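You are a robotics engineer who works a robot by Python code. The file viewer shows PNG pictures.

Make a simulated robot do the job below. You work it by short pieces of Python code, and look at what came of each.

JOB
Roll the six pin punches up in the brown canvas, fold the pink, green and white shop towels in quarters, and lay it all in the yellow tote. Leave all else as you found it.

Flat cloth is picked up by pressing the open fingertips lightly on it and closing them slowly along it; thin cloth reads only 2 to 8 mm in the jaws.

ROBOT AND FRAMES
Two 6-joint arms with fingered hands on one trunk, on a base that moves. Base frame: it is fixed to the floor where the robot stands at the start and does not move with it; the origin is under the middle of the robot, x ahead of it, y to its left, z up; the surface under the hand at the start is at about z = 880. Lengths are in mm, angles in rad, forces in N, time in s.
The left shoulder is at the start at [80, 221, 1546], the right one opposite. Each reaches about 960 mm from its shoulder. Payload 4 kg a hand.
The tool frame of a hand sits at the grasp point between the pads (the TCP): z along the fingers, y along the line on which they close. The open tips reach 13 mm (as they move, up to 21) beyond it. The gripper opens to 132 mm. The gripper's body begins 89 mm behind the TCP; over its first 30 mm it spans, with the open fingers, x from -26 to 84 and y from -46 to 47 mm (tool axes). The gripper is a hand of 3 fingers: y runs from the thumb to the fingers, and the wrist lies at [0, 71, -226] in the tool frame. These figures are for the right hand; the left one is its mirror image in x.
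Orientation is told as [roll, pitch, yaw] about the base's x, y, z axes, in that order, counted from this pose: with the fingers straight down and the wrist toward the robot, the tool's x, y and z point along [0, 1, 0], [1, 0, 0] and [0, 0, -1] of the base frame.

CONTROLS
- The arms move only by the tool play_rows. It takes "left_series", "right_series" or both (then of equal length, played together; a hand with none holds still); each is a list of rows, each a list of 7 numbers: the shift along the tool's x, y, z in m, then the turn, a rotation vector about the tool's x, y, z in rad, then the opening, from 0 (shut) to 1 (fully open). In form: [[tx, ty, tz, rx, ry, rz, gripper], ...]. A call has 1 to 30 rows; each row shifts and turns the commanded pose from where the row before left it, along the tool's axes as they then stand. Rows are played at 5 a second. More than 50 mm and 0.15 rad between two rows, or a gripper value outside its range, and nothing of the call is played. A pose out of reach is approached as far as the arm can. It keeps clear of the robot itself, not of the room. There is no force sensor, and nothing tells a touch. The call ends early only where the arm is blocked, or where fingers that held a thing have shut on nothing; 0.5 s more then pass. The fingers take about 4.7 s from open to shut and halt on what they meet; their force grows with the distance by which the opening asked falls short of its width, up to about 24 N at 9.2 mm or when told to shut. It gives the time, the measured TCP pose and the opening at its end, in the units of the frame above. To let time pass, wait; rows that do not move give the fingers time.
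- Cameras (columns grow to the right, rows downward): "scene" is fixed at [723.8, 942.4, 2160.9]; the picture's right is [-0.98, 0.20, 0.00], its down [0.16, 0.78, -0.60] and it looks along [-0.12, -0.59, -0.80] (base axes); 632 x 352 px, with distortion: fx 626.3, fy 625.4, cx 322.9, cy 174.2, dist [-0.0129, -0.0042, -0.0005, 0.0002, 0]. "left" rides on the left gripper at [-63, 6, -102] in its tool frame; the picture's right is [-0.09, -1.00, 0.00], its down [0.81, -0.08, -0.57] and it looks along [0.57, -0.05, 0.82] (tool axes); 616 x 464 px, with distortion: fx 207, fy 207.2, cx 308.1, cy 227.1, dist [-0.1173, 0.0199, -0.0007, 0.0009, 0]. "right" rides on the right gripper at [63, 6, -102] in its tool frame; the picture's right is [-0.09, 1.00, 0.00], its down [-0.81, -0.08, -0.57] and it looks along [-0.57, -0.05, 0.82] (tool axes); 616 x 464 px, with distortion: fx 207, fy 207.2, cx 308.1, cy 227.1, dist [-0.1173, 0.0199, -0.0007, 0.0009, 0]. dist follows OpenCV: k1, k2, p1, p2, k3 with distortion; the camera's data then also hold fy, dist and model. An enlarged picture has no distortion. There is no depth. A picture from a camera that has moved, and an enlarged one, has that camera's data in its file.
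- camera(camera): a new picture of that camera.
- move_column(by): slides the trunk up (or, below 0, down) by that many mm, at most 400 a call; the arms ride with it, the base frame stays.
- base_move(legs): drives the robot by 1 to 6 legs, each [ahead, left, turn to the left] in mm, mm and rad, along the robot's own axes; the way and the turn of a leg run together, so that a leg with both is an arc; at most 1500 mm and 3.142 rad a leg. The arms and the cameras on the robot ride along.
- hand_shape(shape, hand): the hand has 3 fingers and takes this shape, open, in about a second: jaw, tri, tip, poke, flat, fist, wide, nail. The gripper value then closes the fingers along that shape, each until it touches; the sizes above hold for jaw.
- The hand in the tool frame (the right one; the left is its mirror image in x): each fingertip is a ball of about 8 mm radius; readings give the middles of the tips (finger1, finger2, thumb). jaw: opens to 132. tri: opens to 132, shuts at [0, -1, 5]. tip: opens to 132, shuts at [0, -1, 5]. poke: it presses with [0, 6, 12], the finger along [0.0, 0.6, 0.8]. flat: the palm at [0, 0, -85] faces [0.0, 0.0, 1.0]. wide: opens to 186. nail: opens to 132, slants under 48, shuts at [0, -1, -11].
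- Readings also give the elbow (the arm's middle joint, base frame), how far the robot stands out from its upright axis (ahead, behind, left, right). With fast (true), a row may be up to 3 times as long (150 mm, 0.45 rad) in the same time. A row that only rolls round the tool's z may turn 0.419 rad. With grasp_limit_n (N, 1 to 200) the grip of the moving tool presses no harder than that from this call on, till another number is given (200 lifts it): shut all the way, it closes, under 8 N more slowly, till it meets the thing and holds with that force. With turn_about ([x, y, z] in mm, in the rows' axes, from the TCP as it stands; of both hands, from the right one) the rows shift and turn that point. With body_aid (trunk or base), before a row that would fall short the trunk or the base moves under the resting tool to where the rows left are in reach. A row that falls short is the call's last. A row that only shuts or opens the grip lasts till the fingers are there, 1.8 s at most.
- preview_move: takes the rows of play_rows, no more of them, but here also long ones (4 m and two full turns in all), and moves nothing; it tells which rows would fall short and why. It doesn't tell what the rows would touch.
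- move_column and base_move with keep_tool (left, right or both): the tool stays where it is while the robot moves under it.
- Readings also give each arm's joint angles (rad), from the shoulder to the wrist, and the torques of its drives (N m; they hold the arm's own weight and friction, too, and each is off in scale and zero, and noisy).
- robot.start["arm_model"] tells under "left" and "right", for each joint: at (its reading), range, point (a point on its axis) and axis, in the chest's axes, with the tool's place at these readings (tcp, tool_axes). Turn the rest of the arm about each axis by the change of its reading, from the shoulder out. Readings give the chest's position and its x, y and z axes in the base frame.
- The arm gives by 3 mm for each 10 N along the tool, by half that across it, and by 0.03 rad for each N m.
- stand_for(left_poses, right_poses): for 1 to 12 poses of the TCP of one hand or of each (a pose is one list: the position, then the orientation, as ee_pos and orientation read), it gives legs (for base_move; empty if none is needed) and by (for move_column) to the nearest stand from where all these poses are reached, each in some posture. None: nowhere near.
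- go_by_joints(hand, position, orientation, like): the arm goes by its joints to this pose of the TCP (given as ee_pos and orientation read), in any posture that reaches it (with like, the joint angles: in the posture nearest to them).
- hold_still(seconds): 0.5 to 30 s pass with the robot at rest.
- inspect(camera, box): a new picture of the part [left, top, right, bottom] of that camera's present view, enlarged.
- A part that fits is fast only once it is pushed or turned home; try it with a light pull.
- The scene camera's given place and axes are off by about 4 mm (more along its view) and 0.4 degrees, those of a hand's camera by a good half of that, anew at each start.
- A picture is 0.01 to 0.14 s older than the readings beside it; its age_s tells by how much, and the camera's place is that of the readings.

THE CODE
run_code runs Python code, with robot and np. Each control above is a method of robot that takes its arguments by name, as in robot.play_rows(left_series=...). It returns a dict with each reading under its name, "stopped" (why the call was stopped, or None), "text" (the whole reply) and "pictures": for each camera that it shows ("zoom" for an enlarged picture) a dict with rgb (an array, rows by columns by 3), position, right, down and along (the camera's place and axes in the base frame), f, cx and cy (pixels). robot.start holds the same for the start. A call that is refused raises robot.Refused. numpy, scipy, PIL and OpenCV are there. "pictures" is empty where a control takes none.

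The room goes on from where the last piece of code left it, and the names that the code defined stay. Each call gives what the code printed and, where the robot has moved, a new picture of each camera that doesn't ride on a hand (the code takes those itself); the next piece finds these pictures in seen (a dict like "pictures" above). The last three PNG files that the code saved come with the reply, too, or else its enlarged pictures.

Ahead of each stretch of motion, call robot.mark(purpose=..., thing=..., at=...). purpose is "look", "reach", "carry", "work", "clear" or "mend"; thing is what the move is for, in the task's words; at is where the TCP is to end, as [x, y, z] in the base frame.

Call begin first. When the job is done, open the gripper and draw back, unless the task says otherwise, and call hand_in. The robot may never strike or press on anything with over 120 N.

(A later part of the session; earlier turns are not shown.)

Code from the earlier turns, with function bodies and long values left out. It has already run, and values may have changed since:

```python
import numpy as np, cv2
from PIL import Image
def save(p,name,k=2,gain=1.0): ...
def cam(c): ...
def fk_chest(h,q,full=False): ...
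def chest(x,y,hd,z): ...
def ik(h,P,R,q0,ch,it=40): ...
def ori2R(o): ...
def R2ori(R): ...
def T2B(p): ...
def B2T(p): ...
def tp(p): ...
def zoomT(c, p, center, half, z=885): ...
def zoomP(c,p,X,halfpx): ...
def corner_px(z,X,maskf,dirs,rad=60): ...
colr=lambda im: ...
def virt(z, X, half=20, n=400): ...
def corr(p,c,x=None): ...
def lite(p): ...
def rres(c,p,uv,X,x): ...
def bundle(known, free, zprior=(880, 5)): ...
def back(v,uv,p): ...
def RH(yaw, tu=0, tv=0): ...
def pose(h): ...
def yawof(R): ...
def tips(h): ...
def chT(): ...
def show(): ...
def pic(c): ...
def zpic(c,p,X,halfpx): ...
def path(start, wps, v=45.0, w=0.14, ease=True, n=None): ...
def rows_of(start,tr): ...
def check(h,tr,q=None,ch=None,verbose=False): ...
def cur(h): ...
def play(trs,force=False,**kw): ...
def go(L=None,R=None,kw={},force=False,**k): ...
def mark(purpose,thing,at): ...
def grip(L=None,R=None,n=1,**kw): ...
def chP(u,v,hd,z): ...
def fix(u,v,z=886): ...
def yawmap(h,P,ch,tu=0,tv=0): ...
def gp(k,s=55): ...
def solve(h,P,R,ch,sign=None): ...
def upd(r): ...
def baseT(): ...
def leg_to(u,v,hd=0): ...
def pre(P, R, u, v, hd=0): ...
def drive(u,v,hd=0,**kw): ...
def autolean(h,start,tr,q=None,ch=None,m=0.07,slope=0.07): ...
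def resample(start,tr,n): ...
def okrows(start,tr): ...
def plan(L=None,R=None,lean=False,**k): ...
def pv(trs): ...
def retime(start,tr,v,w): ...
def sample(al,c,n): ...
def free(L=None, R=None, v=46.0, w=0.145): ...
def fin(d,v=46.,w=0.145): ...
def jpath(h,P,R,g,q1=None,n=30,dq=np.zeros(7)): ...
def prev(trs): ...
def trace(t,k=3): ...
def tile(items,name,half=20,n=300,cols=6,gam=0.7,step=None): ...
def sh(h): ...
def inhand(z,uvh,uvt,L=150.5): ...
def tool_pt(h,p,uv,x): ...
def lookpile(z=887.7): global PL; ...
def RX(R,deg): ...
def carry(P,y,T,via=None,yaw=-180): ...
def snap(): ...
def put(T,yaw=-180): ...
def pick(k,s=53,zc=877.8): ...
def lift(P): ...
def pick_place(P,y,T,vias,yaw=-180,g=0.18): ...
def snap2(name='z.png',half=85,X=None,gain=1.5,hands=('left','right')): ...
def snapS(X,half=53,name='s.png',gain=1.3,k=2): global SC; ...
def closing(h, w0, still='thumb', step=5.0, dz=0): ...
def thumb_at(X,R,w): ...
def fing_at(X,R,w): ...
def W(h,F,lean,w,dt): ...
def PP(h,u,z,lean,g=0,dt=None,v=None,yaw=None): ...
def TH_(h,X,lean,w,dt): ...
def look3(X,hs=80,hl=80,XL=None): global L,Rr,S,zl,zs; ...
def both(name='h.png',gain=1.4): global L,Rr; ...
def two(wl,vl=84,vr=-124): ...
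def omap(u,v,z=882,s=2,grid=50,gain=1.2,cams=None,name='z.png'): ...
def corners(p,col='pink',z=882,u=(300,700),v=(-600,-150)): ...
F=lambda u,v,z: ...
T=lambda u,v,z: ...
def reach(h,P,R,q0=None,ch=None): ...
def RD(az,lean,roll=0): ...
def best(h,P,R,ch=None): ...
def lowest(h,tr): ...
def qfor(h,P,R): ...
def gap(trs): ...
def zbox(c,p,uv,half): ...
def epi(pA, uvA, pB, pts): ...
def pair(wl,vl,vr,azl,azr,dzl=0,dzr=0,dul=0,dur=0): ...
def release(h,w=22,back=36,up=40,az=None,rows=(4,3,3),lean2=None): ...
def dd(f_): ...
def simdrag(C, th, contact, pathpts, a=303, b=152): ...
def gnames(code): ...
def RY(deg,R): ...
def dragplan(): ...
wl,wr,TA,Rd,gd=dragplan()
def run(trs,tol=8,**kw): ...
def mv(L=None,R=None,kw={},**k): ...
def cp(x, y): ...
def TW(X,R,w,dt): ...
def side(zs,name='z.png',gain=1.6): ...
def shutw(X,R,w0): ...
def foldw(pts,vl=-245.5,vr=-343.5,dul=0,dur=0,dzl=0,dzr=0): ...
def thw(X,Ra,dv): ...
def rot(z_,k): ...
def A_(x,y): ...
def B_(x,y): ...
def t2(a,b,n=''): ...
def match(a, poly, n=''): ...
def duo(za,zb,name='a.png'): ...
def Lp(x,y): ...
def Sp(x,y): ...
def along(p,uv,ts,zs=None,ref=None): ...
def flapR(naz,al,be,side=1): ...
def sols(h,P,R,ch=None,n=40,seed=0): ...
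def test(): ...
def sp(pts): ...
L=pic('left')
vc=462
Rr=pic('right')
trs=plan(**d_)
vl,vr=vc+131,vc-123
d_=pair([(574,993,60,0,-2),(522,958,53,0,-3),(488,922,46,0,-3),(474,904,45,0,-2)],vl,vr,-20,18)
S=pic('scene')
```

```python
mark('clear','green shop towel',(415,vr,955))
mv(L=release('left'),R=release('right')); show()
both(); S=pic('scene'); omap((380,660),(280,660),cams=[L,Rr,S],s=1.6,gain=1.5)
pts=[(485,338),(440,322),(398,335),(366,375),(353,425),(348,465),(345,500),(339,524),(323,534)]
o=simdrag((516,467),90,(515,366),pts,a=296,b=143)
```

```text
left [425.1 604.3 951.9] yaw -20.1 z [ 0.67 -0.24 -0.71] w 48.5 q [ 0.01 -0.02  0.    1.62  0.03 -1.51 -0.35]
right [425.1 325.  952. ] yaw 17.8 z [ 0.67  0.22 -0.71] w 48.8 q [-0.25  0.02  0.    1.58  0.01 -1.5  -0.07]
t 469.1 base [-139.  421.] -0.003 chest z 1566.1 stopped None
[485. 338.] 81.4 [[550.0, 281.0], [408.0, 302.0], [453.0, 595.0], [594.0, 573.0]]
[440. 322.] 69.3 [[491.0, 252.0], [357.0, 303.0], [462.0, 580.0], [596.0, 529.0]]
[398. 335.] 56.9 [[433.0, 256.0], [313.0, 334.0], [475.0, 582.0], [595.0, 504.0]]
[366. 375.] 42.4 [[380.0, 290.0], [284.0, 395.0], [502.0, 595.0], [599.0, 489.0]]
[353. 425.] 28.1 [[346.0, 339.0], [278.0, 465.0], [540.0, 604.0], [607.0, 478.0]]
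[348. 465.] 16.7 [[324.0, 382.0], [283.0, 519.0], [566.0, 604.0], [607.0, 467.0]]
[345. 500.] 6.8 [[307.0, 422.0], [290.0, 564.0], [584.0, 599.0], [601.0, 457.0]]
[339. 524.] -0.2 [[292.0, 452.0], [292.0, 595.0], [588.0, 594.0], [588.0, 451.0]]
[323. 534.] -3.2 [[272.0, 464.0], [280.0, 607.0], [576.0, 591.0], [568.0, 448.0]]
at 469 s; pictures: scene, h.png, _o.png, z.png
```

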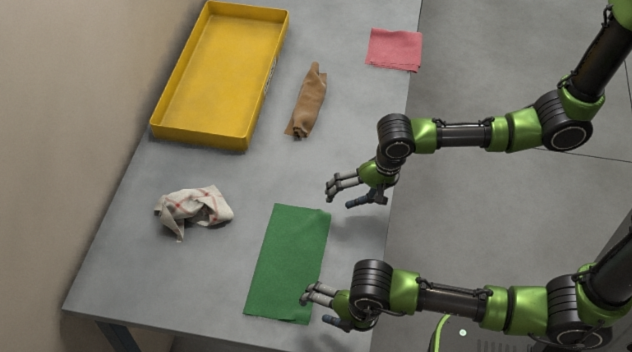

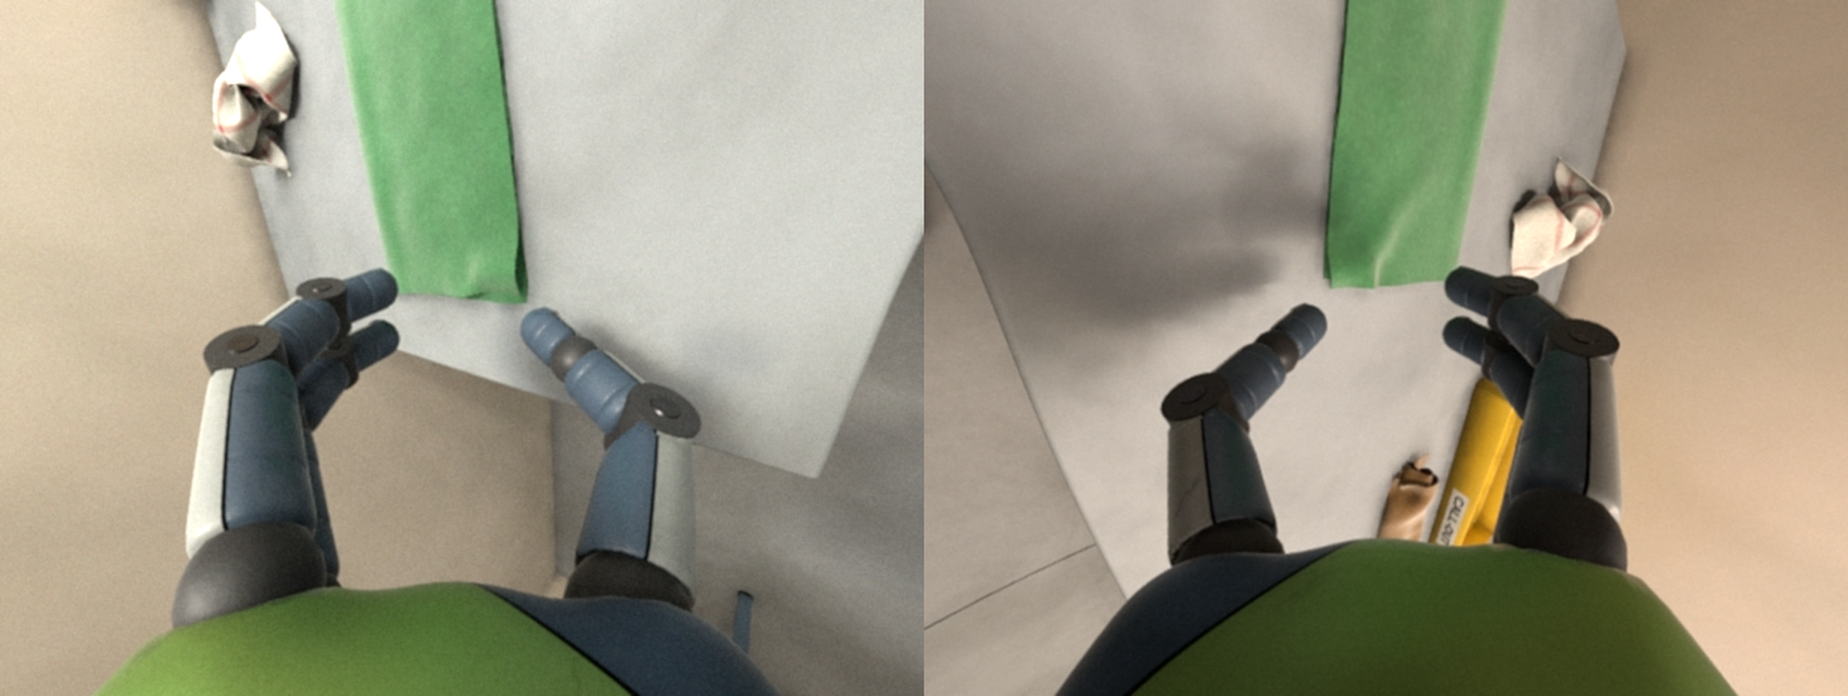

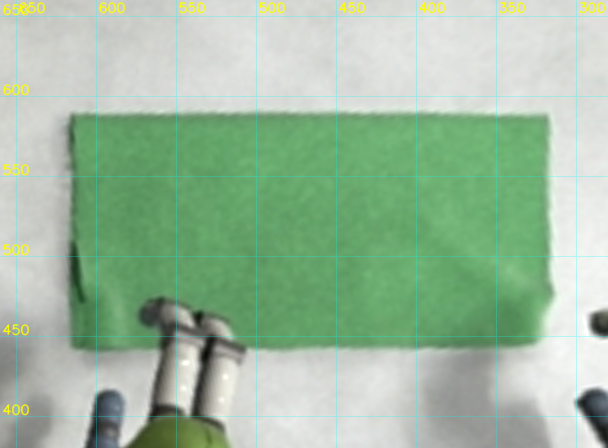

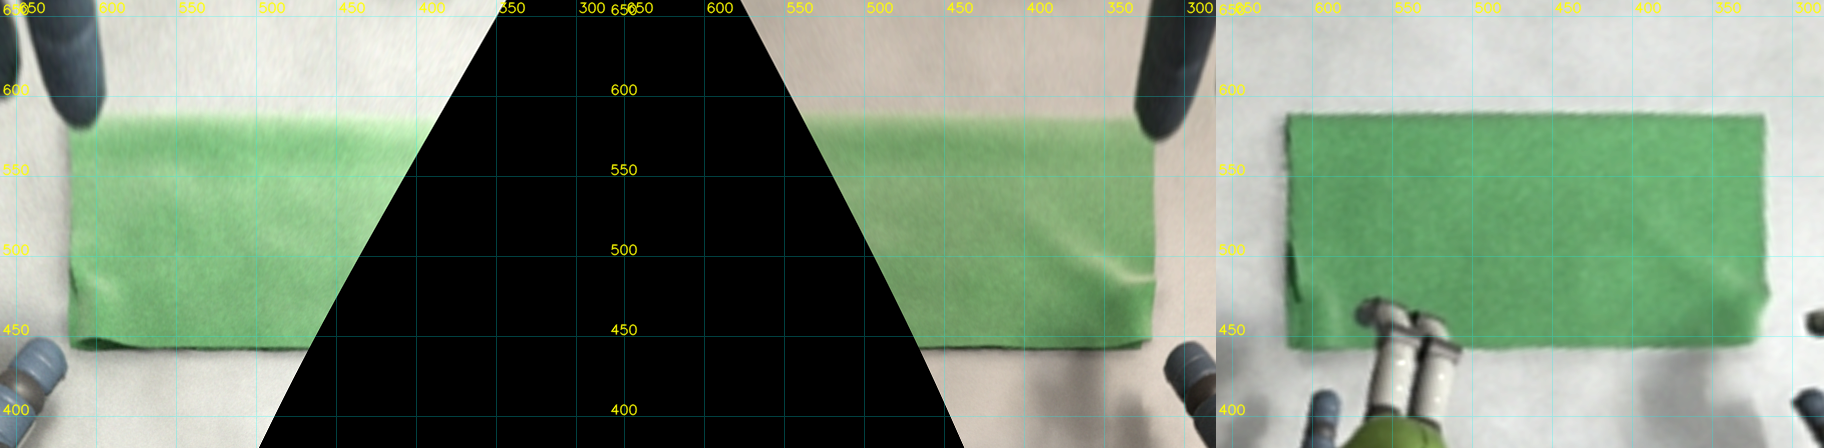

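```python
def TG(u,v,z=889.5): return thumb_at((u,v,z),Rd,84)
wr=[(TG(480,352,925),Rd,gd,-3),(TG(512,365,903),Rd,gd,-2),(TG(515,366),Rd,gd,-2)]
wl=[((365,650,958),RD(-20,58),0.36,-3),((300,682,950),RD(-20,68),0.36,-4)]
mark('reach','green shop towel',TG(515,366))
trs=plan(L=wl,R=wr); print([check(h_,trs[h_]) for h_ in trs])
run(trs); print(tips('right')[2])
mark('work','green shop towel',TG(*pts[6]))
trs=plan(L=[(None,None,None,-4)],R=[(TG(*p_),Rd,gd,22) for p_ in pts]); print(gap(trs))
mv(R=[(TG(*p_),Rd,gd,22) for p_ in pts[:7]])
show(); print(tips('right')[2])
both(); S=pic('scene'); omap((230,650),(380,680),cams=[L,Rr,S],s=1.6,gain=1.5)
```

```text
[{'err': np.float64(0.0), 'jump': np.float64(0.11), 'margin': np.float64(0.57), 'q': array([ 0.53, -0.41,  0.  ,  1.77,  0.42, -1.08, -1.02])}, {'err': np.float64(0.2), 'jump': np.float64(0.23), 'margin': np.float64(0.18), 'q': array([-0.29,  0.85,  0.  ,  0.21, -0.03, -1.24, -0.14])}]
[517.17074497 364.79134692 892.23731146]
46
left [300.6 680.7 949.7] yaw -19.7 z [ 0.87 -0.31 -0.38] w 46.9 q [ 0.51 -0.42  0.    1.78  0.41 -1.07 -1.  ]
right [384.1 516.1 921. ] yaw 25.1 z [ 0.45  0.21 -0.87] w 84.5 q [-0.65  0.32  0.    1.15  0.04 -1.65  0.21]
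t 474.7 base [-139.  421.] -0.003 chest z 1566.1 stopped None
[344.60322535 498.07357189 892.12414328]
at 475 s; pictures: scene, h.png, _o.png, z.png
```

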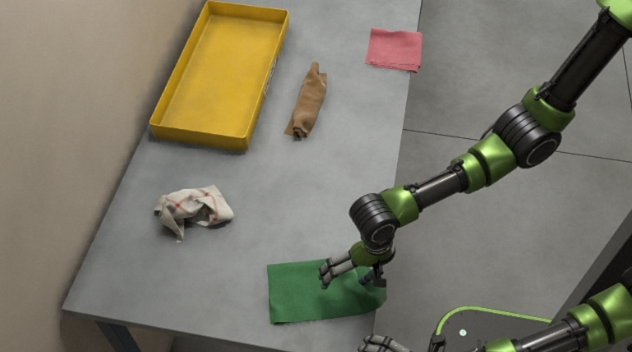

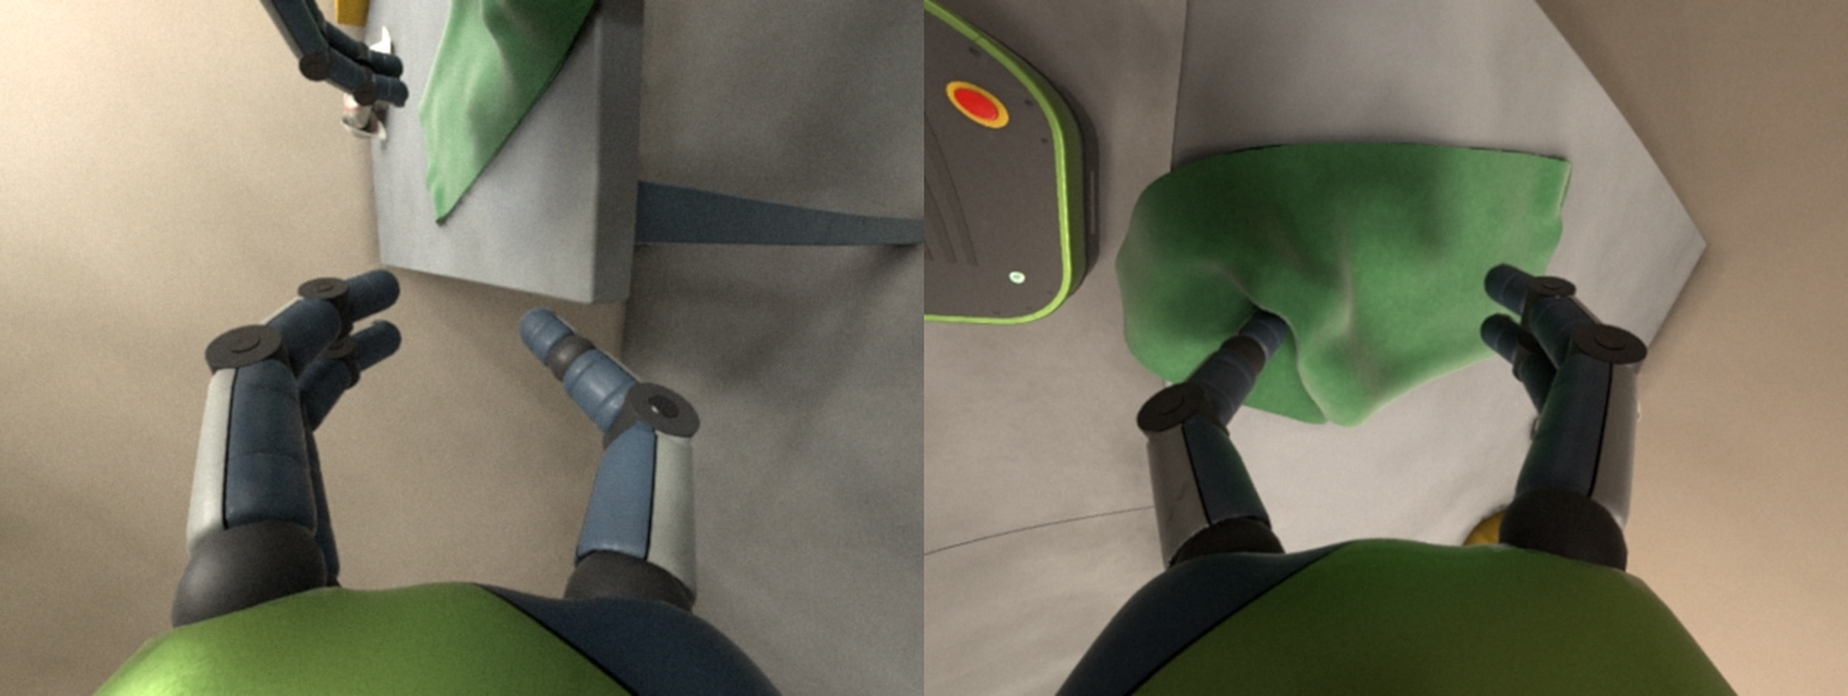

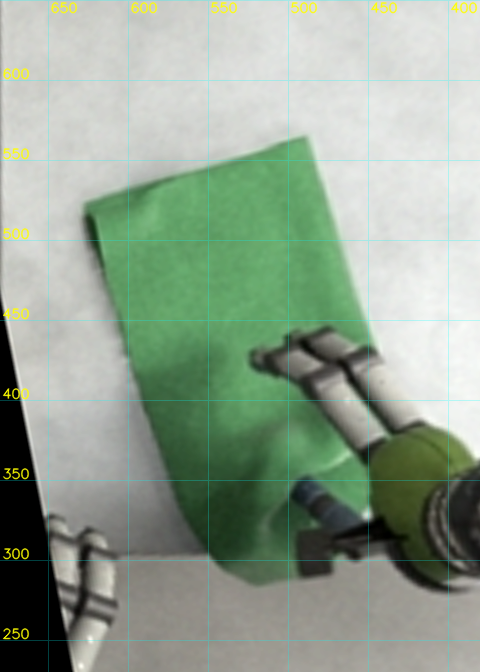

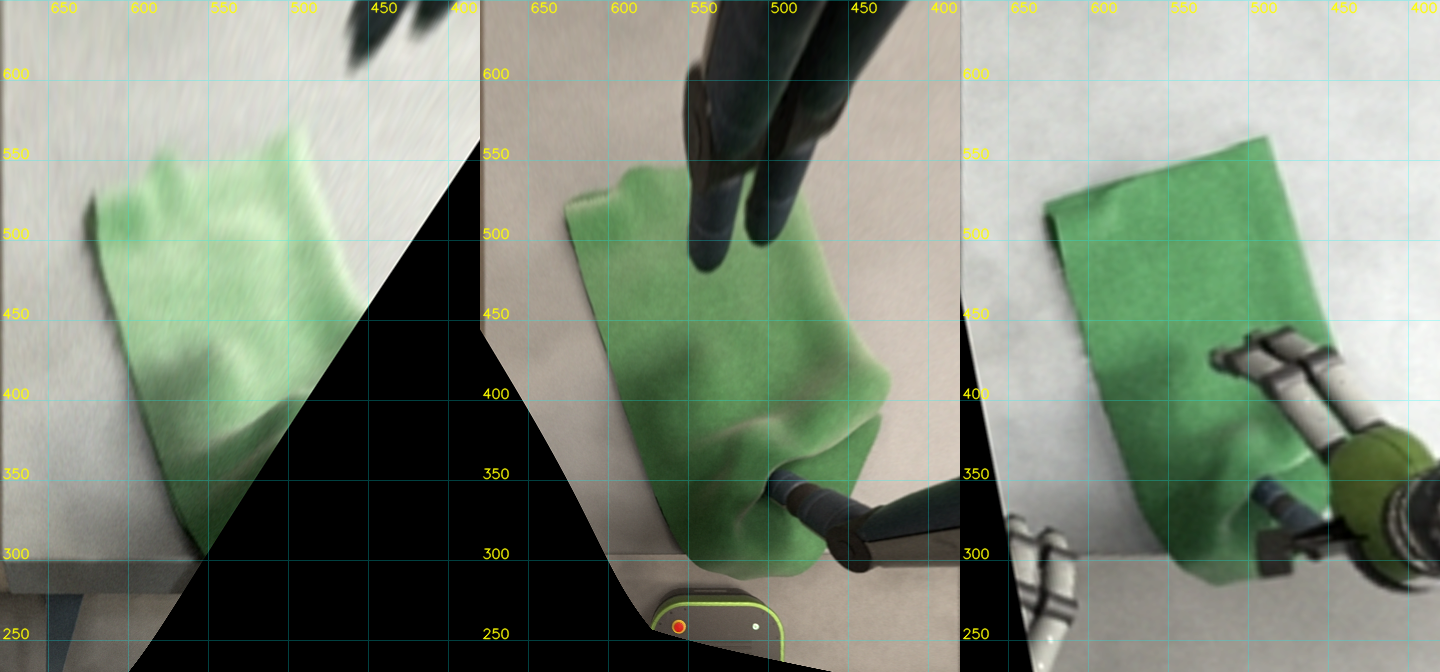

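```python
zs=zpic('scene',S,(330,510,875),60); save(zs,'s.png',k=2,gain=2.0)
zb=zbox('right',Rr,(200,190),110); Image.fromarray(np.clip(rot(zb,1)*2.0,0,255).astype(np.uint8)).resize((696,924),Image.LANCZOS).save('b.png')
```

```text
at 475 s; pictures: s.png, b.png
```

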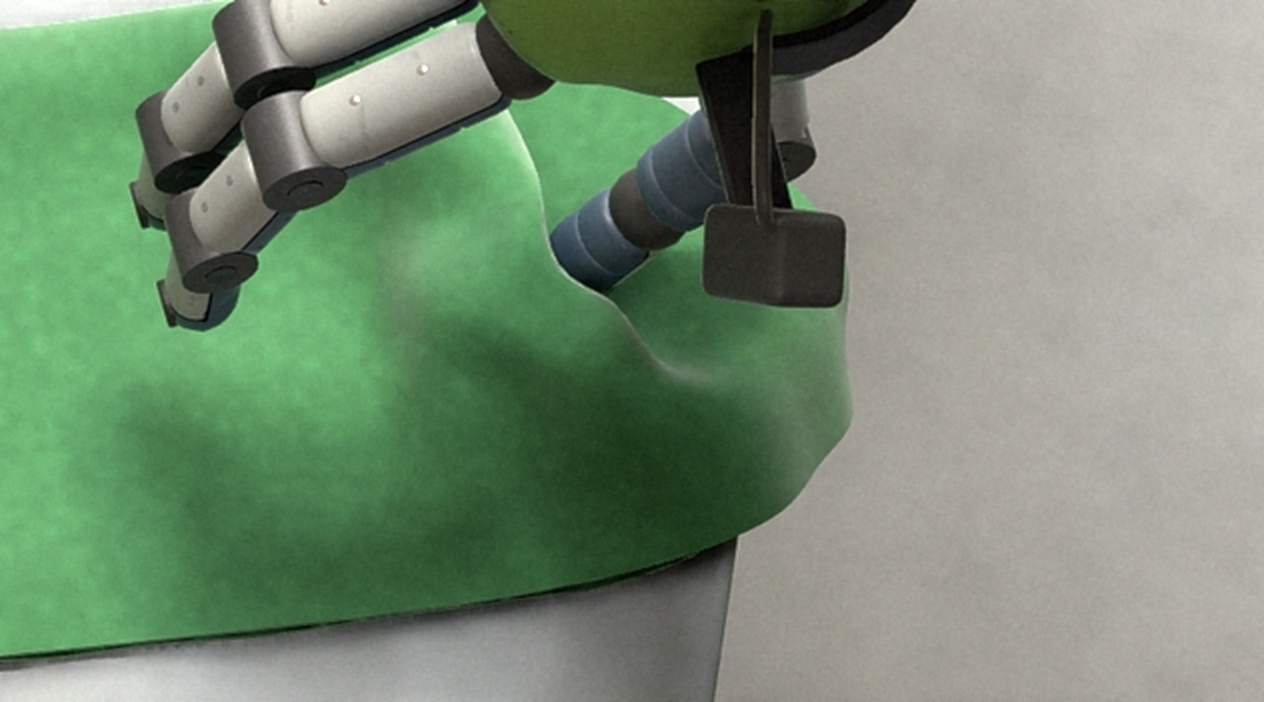

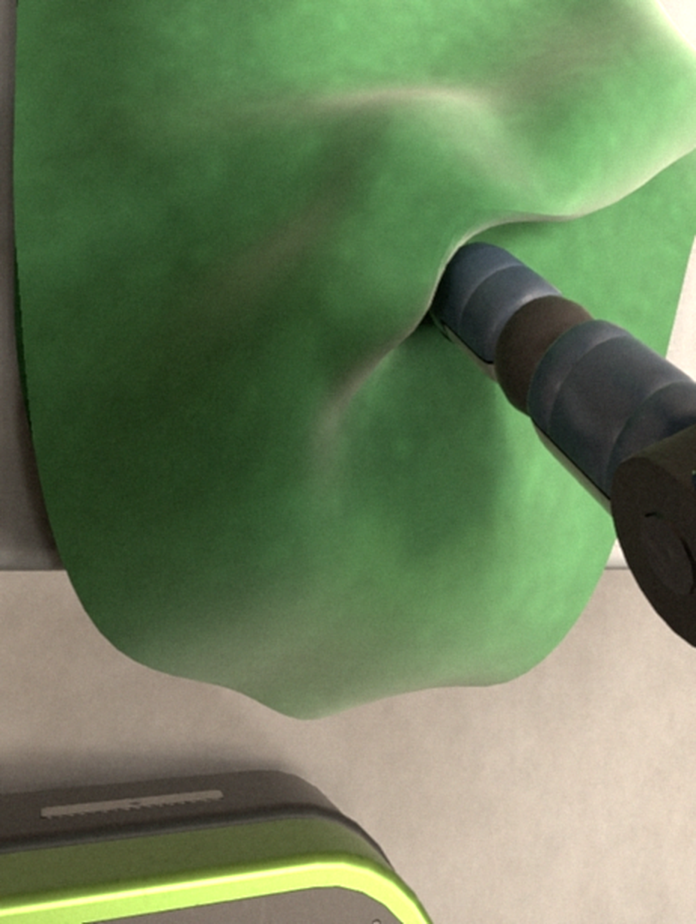

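```python
mark('mend','green shop towel',thumb_at((333,502,889.5),RD(-45,30),84))
wr=[TW((345-12*k/7,500+2*k/7,889.5),RD(25-10*k,30),84,-1.3) for k in range(1,8)]
trs=plan(L=[(None,None,None,-4)],R=wr); print(gap(trs),check('right',trs['right']))
mv(R=wr); show(); print(tips('right')[2])
both(); S=pic('scene'); omap((230,650),(380,680),cams=[L,Rr,S],s=1.6,gain=1.5)
zs=zpic('scene',S,(360,510,875),70); save(zs,'s.png',k=2,gain=2.0)
```

```text
78 {'err': np.float64(0.0), 'jump': np.float64(0.13), 'margin': np.float64(0.38), 'q': array([-0.68,  0.34,  0.  ,  1.12,  0.18, -1.48,  1.45])}
left [300.5 680.5 949.7] yaw -19.8 z [ 0.87 -0.31 -0.38] w 46.9 q [ 0.51 -0.42  0.    1.78  0.41 -1.07 -1.  ]
right [364.1 472.  920.6] yaw -45.1 z [ 0.35 -0.35 -0.87] w 84.5 q [-0.68  0.32  0.    1.15  0.18 -1.49  1.45]
t 477.3 base [-139.  421.] -0.003 chest z 1566.1 stopped None
[334.40392452 501.61960789 892.20649716]
at 477 s; pictures: scene, _o.png, z.png, s.png
```

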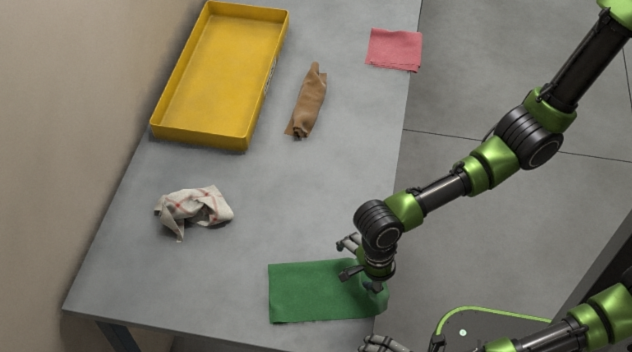

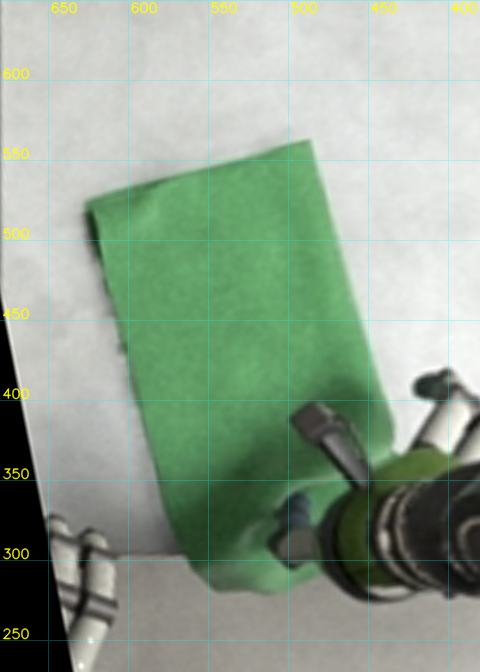

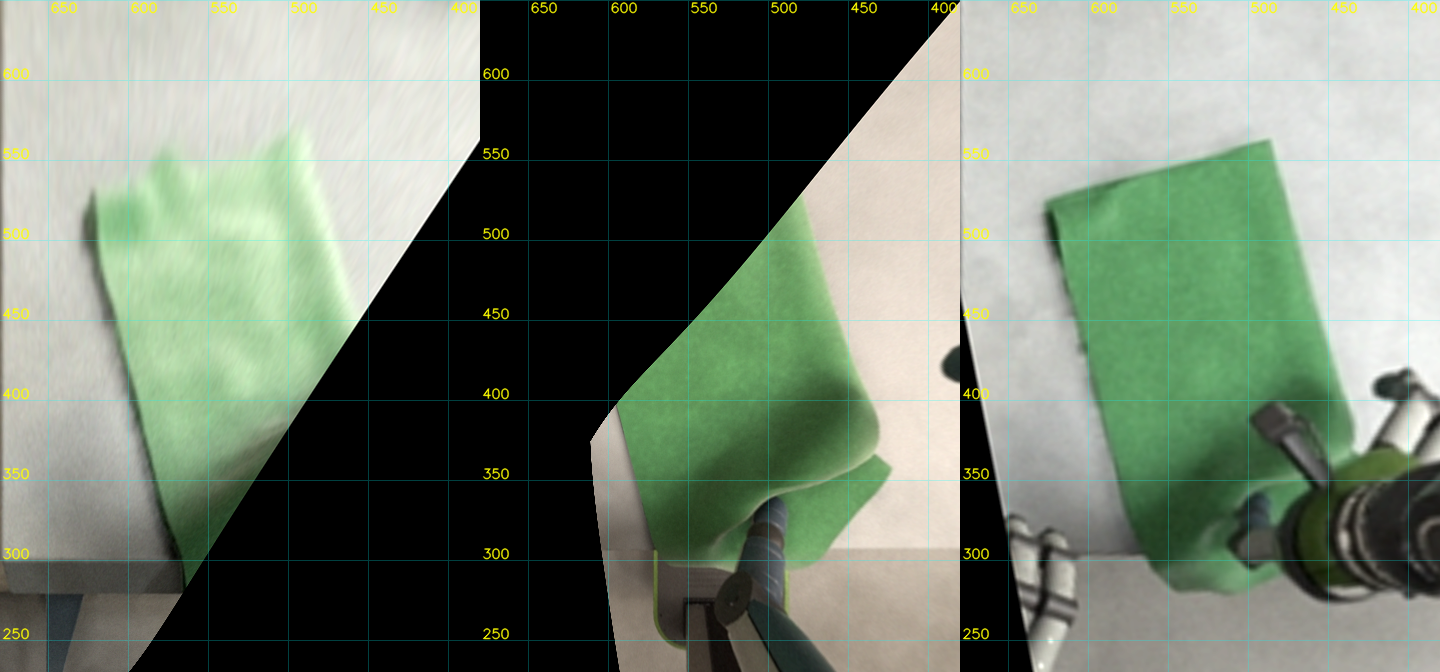

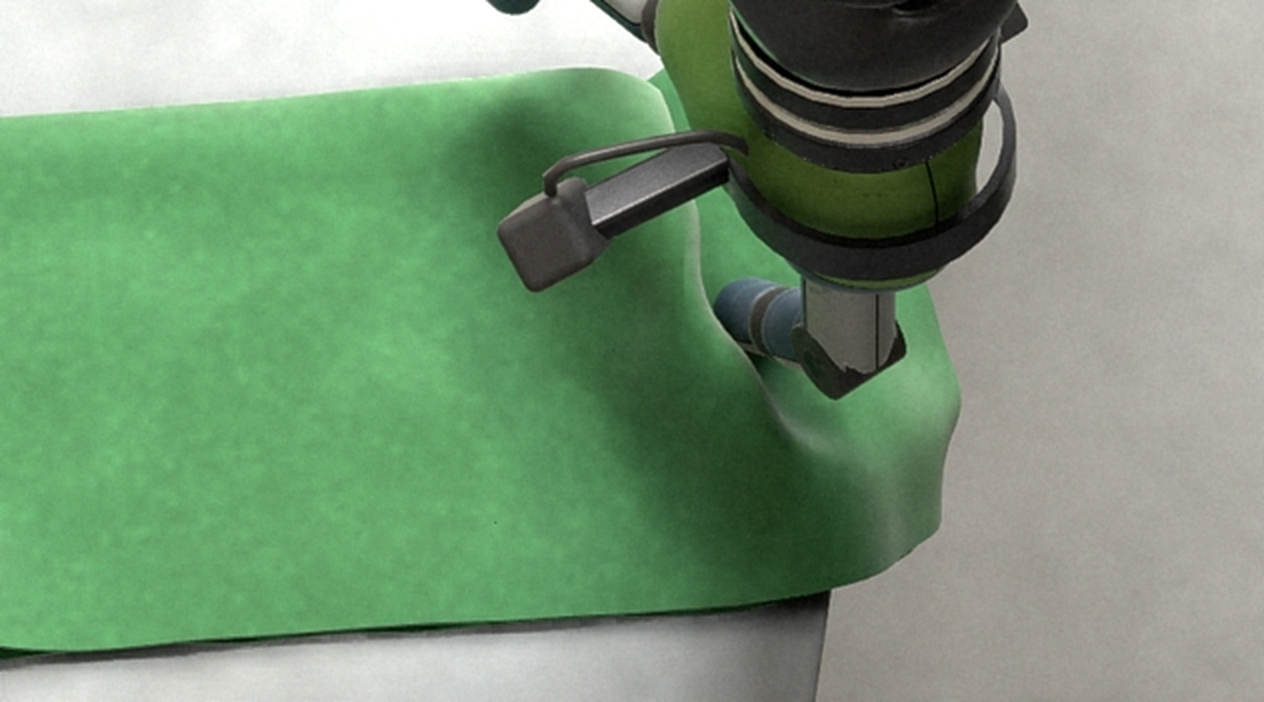

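```python
mark('mend','green shop towel',thumb_at((313,440,889.5),RD(-25,30),84))
wr=[TW((331,498,905),RD(-42,30),84,-1.5),TW((330,460,908),RD(-12,30),84,-3.8),TW((347,449,898),RD(0,30),84,-1.7),TW((351,449,889.5),RD(0,30),84,-1.5),TW((351,449,889.5),RD(0,30),84,-0.5),TW((313,441,889.5),RD(-22,30),84,-3)]
mv(R=wr); show(); print(tips('right')[2])
both(); S=pic('scene'); omap((230,650),(380,680),cams=[L,Rr,S],s=1.6,gain=1.5)
zs=zpic('scene',S,(360,490,875),70); save(zs,'s.png',k=2,gain=2.0)
```

```text
left [300.4 680.3 949.8] yaw -19.8 z [ 0.87 -0.31 -0.38] w 46.9 q [ 0.51 -0.42  0.    1.78  0.41 -1.07 -1.  ]
right [353.7 423.9 920.9] yaw -22.0 z [ 0.46 -0.18 -0.87] w 83.8 q [-0.6   0.16  0.    1.38  0.15 -1.63  0.97]
t 480.3 base [-139.  421.] -0.003 chest z 1566.1 stopped None
[315.67834155 439.40831409 892.77968231]
at 480 s; pictures: scene, _o.png, z.png, s.png
```

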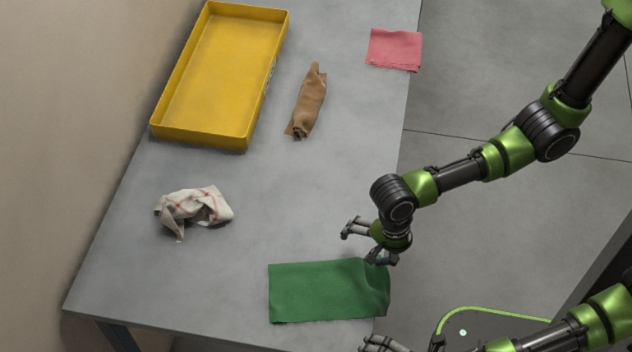

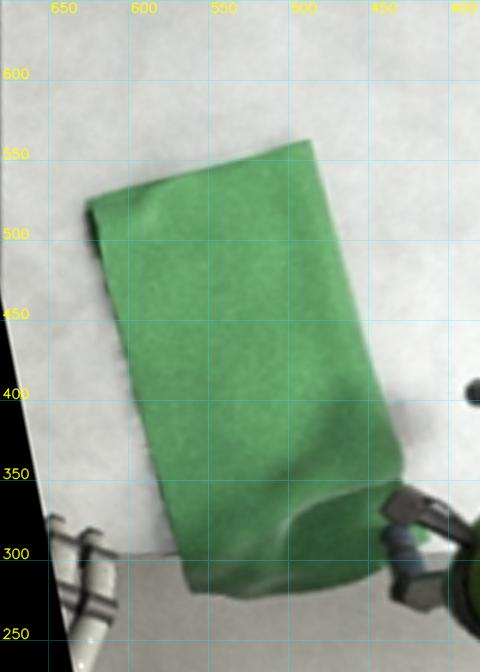

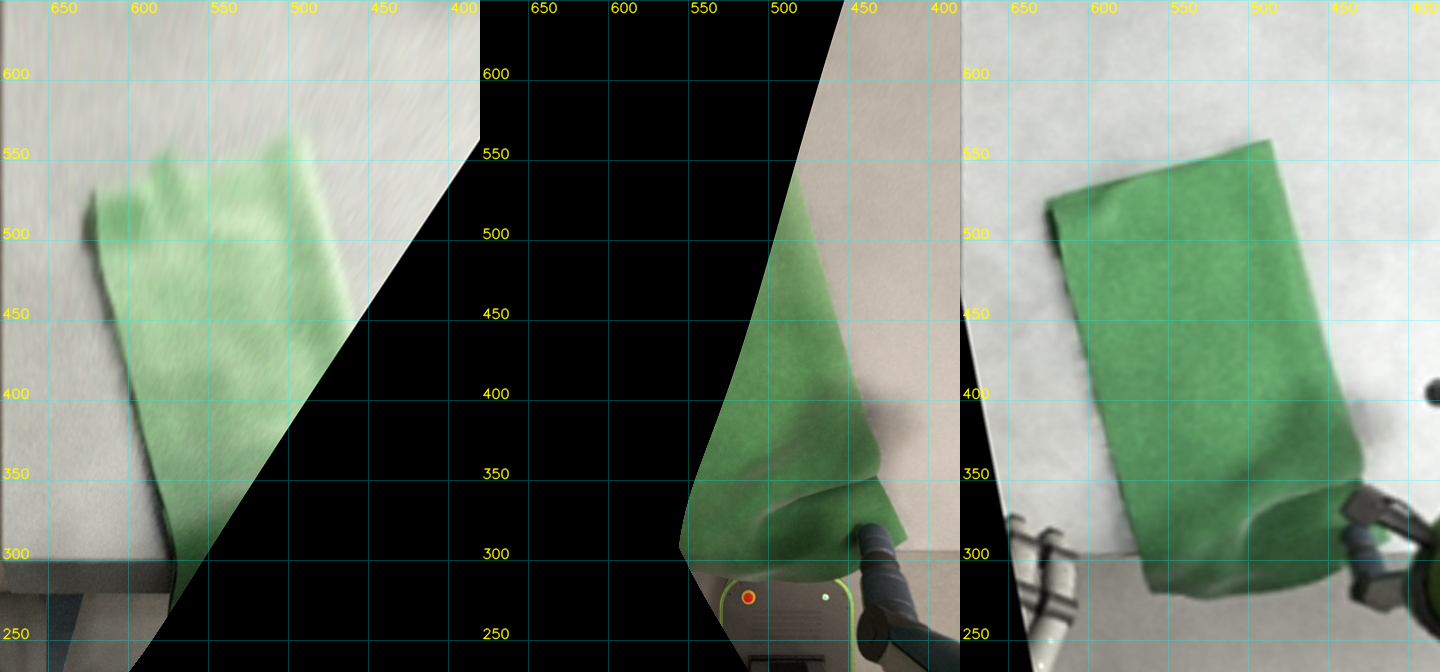

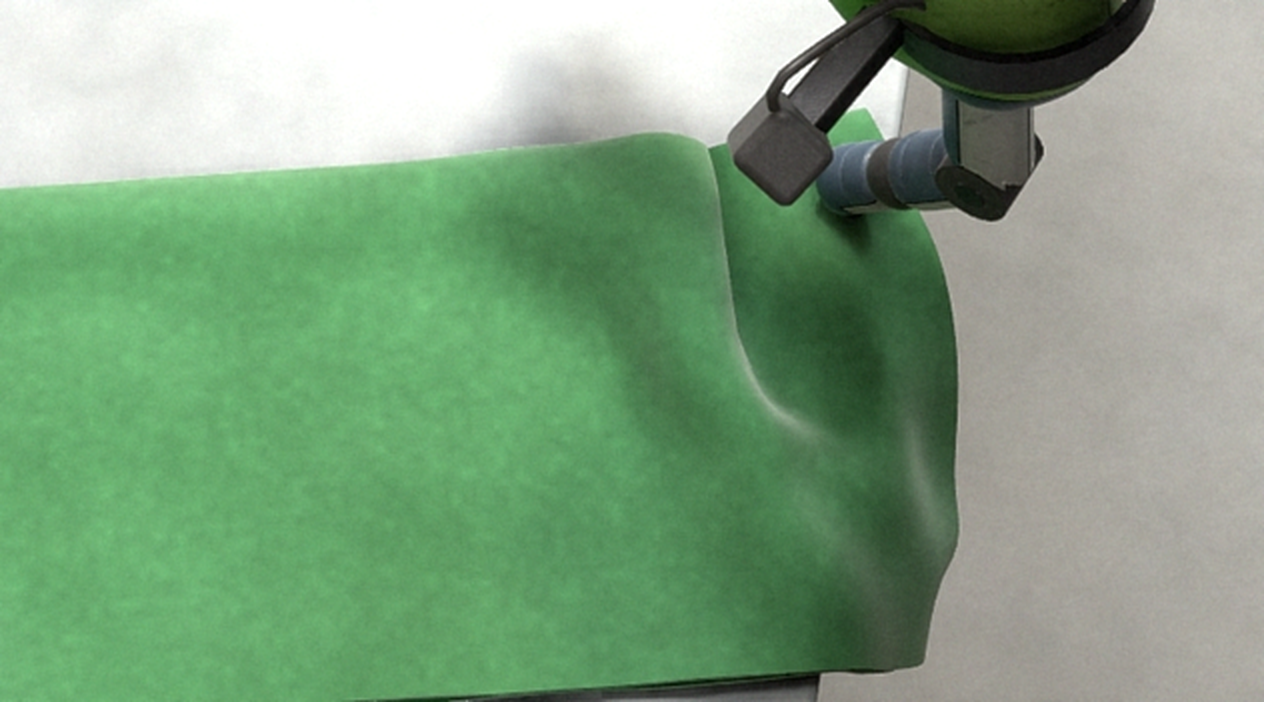

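```python
mark('mend','green shop towel',thumb_at((313,440,889.5),RD(-15,30),84))
wr=[TW((316,440,904),RD(-18,30),84,-1.2),TW((344,447,898),RD(-5,30),84,-2),TW((349,448,889.5),RD(-5,30),84,-1.5),TW((349,448,889.5),RD(-5,30),84,-0.5),TW((312,439,889.5),RD(-14,30),84,-3)]
wl=[TW((400,620,950),RD(-24,55),64,-3.4),TW((505,545,915),RD(-30,41),84,-4.8)]
trs=plan(L=wl,R=wr); print(gap(trs),[check(h_,trs[h_]) for h_ in trs])
run(trs); show(); print(tips('right')[2],tips('left')[2])
both(); S=pic('scene'); omap((230,650),(380,680),cams=[L,Rr,S],s=1.6,gain=1.5)
```

```text
14 [{'err': np.float64(0.0), 'jump': np.float64(0.19), 'margin': np.float64(0.5), 'q': array([-0.12,  0.39,  0.  ,  1.09,  0.01, -1.47, -0.4 ])}, {'err': np.float64(0.0), 'jump': np.float64(0.12), 'margin': np.float64(0.33), 'q': array([-0.6 ,  0.16,  0.  ,  1.37,  0.13, -1.64,  0.84])}]
left [536.8 525.4 951.9] yaw -30.2 z [ 0.57 -0.32 -0.75] w 84.6 q [-0.13  0.37  0.    1.13  0.   -1.48 -0.39]
right [354.1 426.5 920.5] yaw -13.8 z [ 0.48 -0.12 -0.87] w 83.7 q [-0.6   0.14  0.    1.4   0.13 -1.66  0.83]
t 482.9 base [-139.  421.] -0.003 chest z 1566.1 stopped None
[314.37717596 436.4407489  892.21500578] [508.07037781 542.09330871 915.47913352]
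at 484 s; pictures: scene, h.png, _o.png, z.png
```

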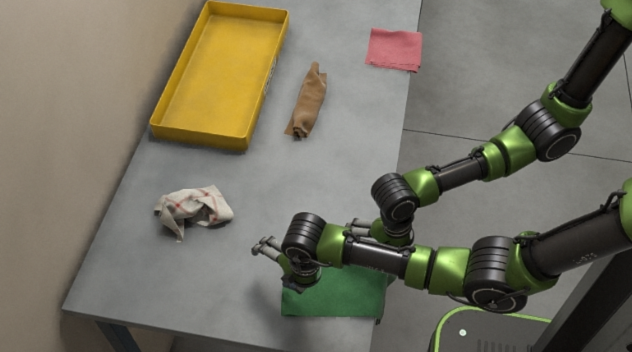

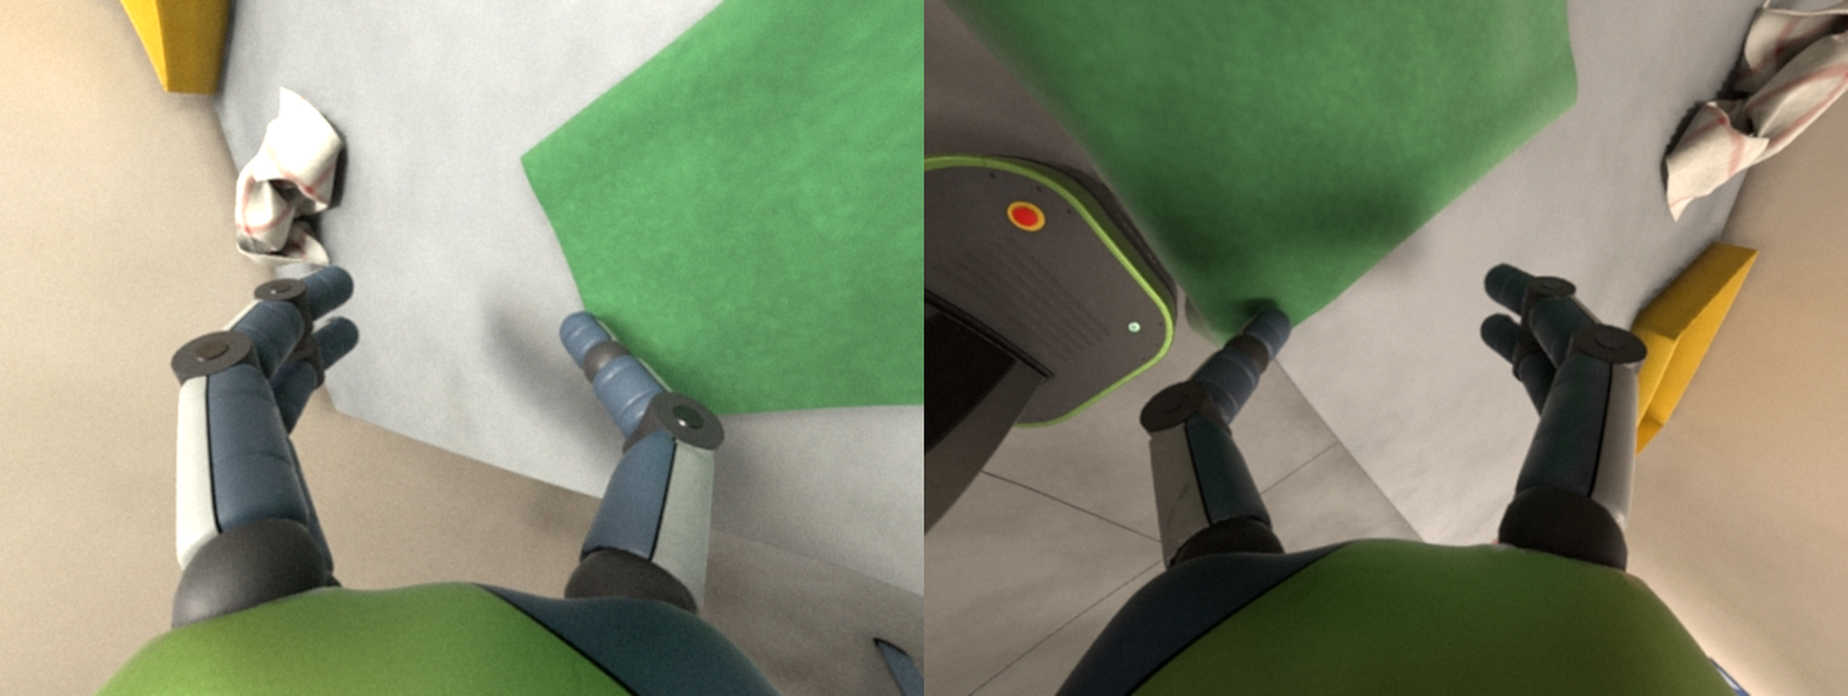

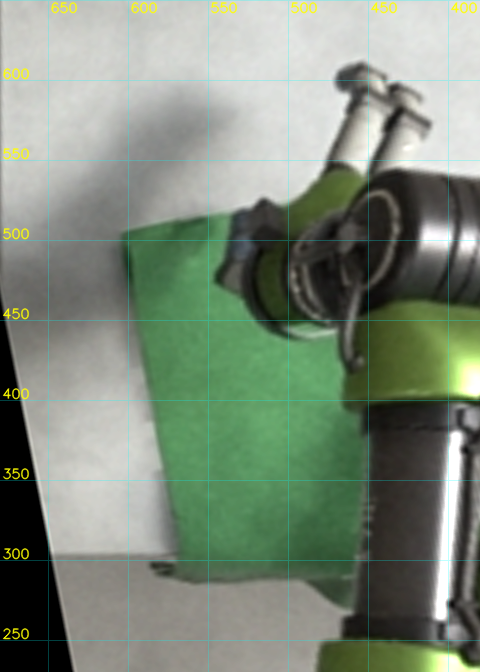

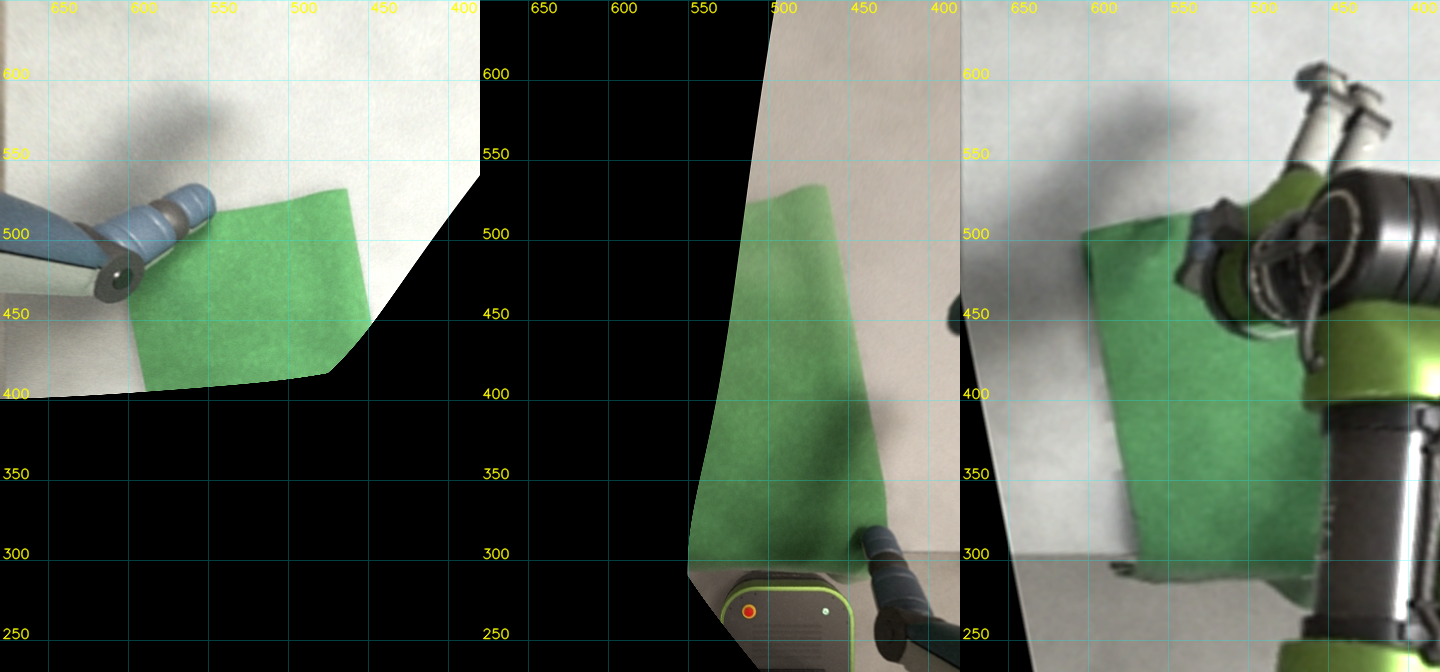

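```python
mark('mend','green shop towel',thumb_at((542,495,889.5),RD(-39,42),84))
wl=[TW((494,529,898),RD(-30,41),84,-1.5),TW((493,529,889.5),RD(-30,41),84,-1.5),TW((493,529,889.5),RD(-30,41),84,-2),TW((542,496,889.5),RD(-39,42),84,-5),TW((542,496,889.5),RD(-39,42),84,-1)]
wr=[(None,None,None,-2.5),TW((308,434,912),RD(-8,34),80,-1.5),TW((255,420,905),RD(14,52),64,-3.5),TW((238,425,860),RD(28,68),52,-3.5)]
trs=plan(L=wl,R=wr); print(gap(trs),[check(h_,trs[h_]) for h_ in trs]); assert gap(trs)>35
run(trs); show(); print(tips('right')[2],tips('left')[2])
both(); S=pic('scene'); omap((230,650),(380,680),cams=[L,Rr,S],s=1.6,gain=1.5)
```

```text
37 [{'err': np.float64(0.0), 'jump': np.float64(0.1), 'margin': np.float64(0.56), 'q': array([-0.18,  0.6 ,  0.  ,  0.68,  0.02, -1.24, -0.5 ])}, {'err': np.float64(0.0), 'jump': np.float64(0.19), 'margin': np.float64(0.33), 'q': array([-0.81, -0.37,  0.  ,  1.57, -0.22, -0.75,  0.44])}]
left [570.6 472.8 928.6] yaw -39.1 z [ 0.52 -0.42 -0.75] w 83.8 q [-0.19  0.58  0.    0.71  0.01 -1.26 -0.49]
right [247.3 427.4 894.1] yaw 27.4 z [ 0.82  0.44 -0.37] w 52.0 q [-0.8  -0.38  0.    1.58 -0.21 -0.74  0.44]
t 487.6 base [-139.  421.] -0.003 chest z 1566.1 stopped None
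[239.77652589 422.9067565  860.56361386] [543.80734431 495.00021018 891.75477455]
at 488 s; pictures: scene, h.png, _o.png, z.png
```

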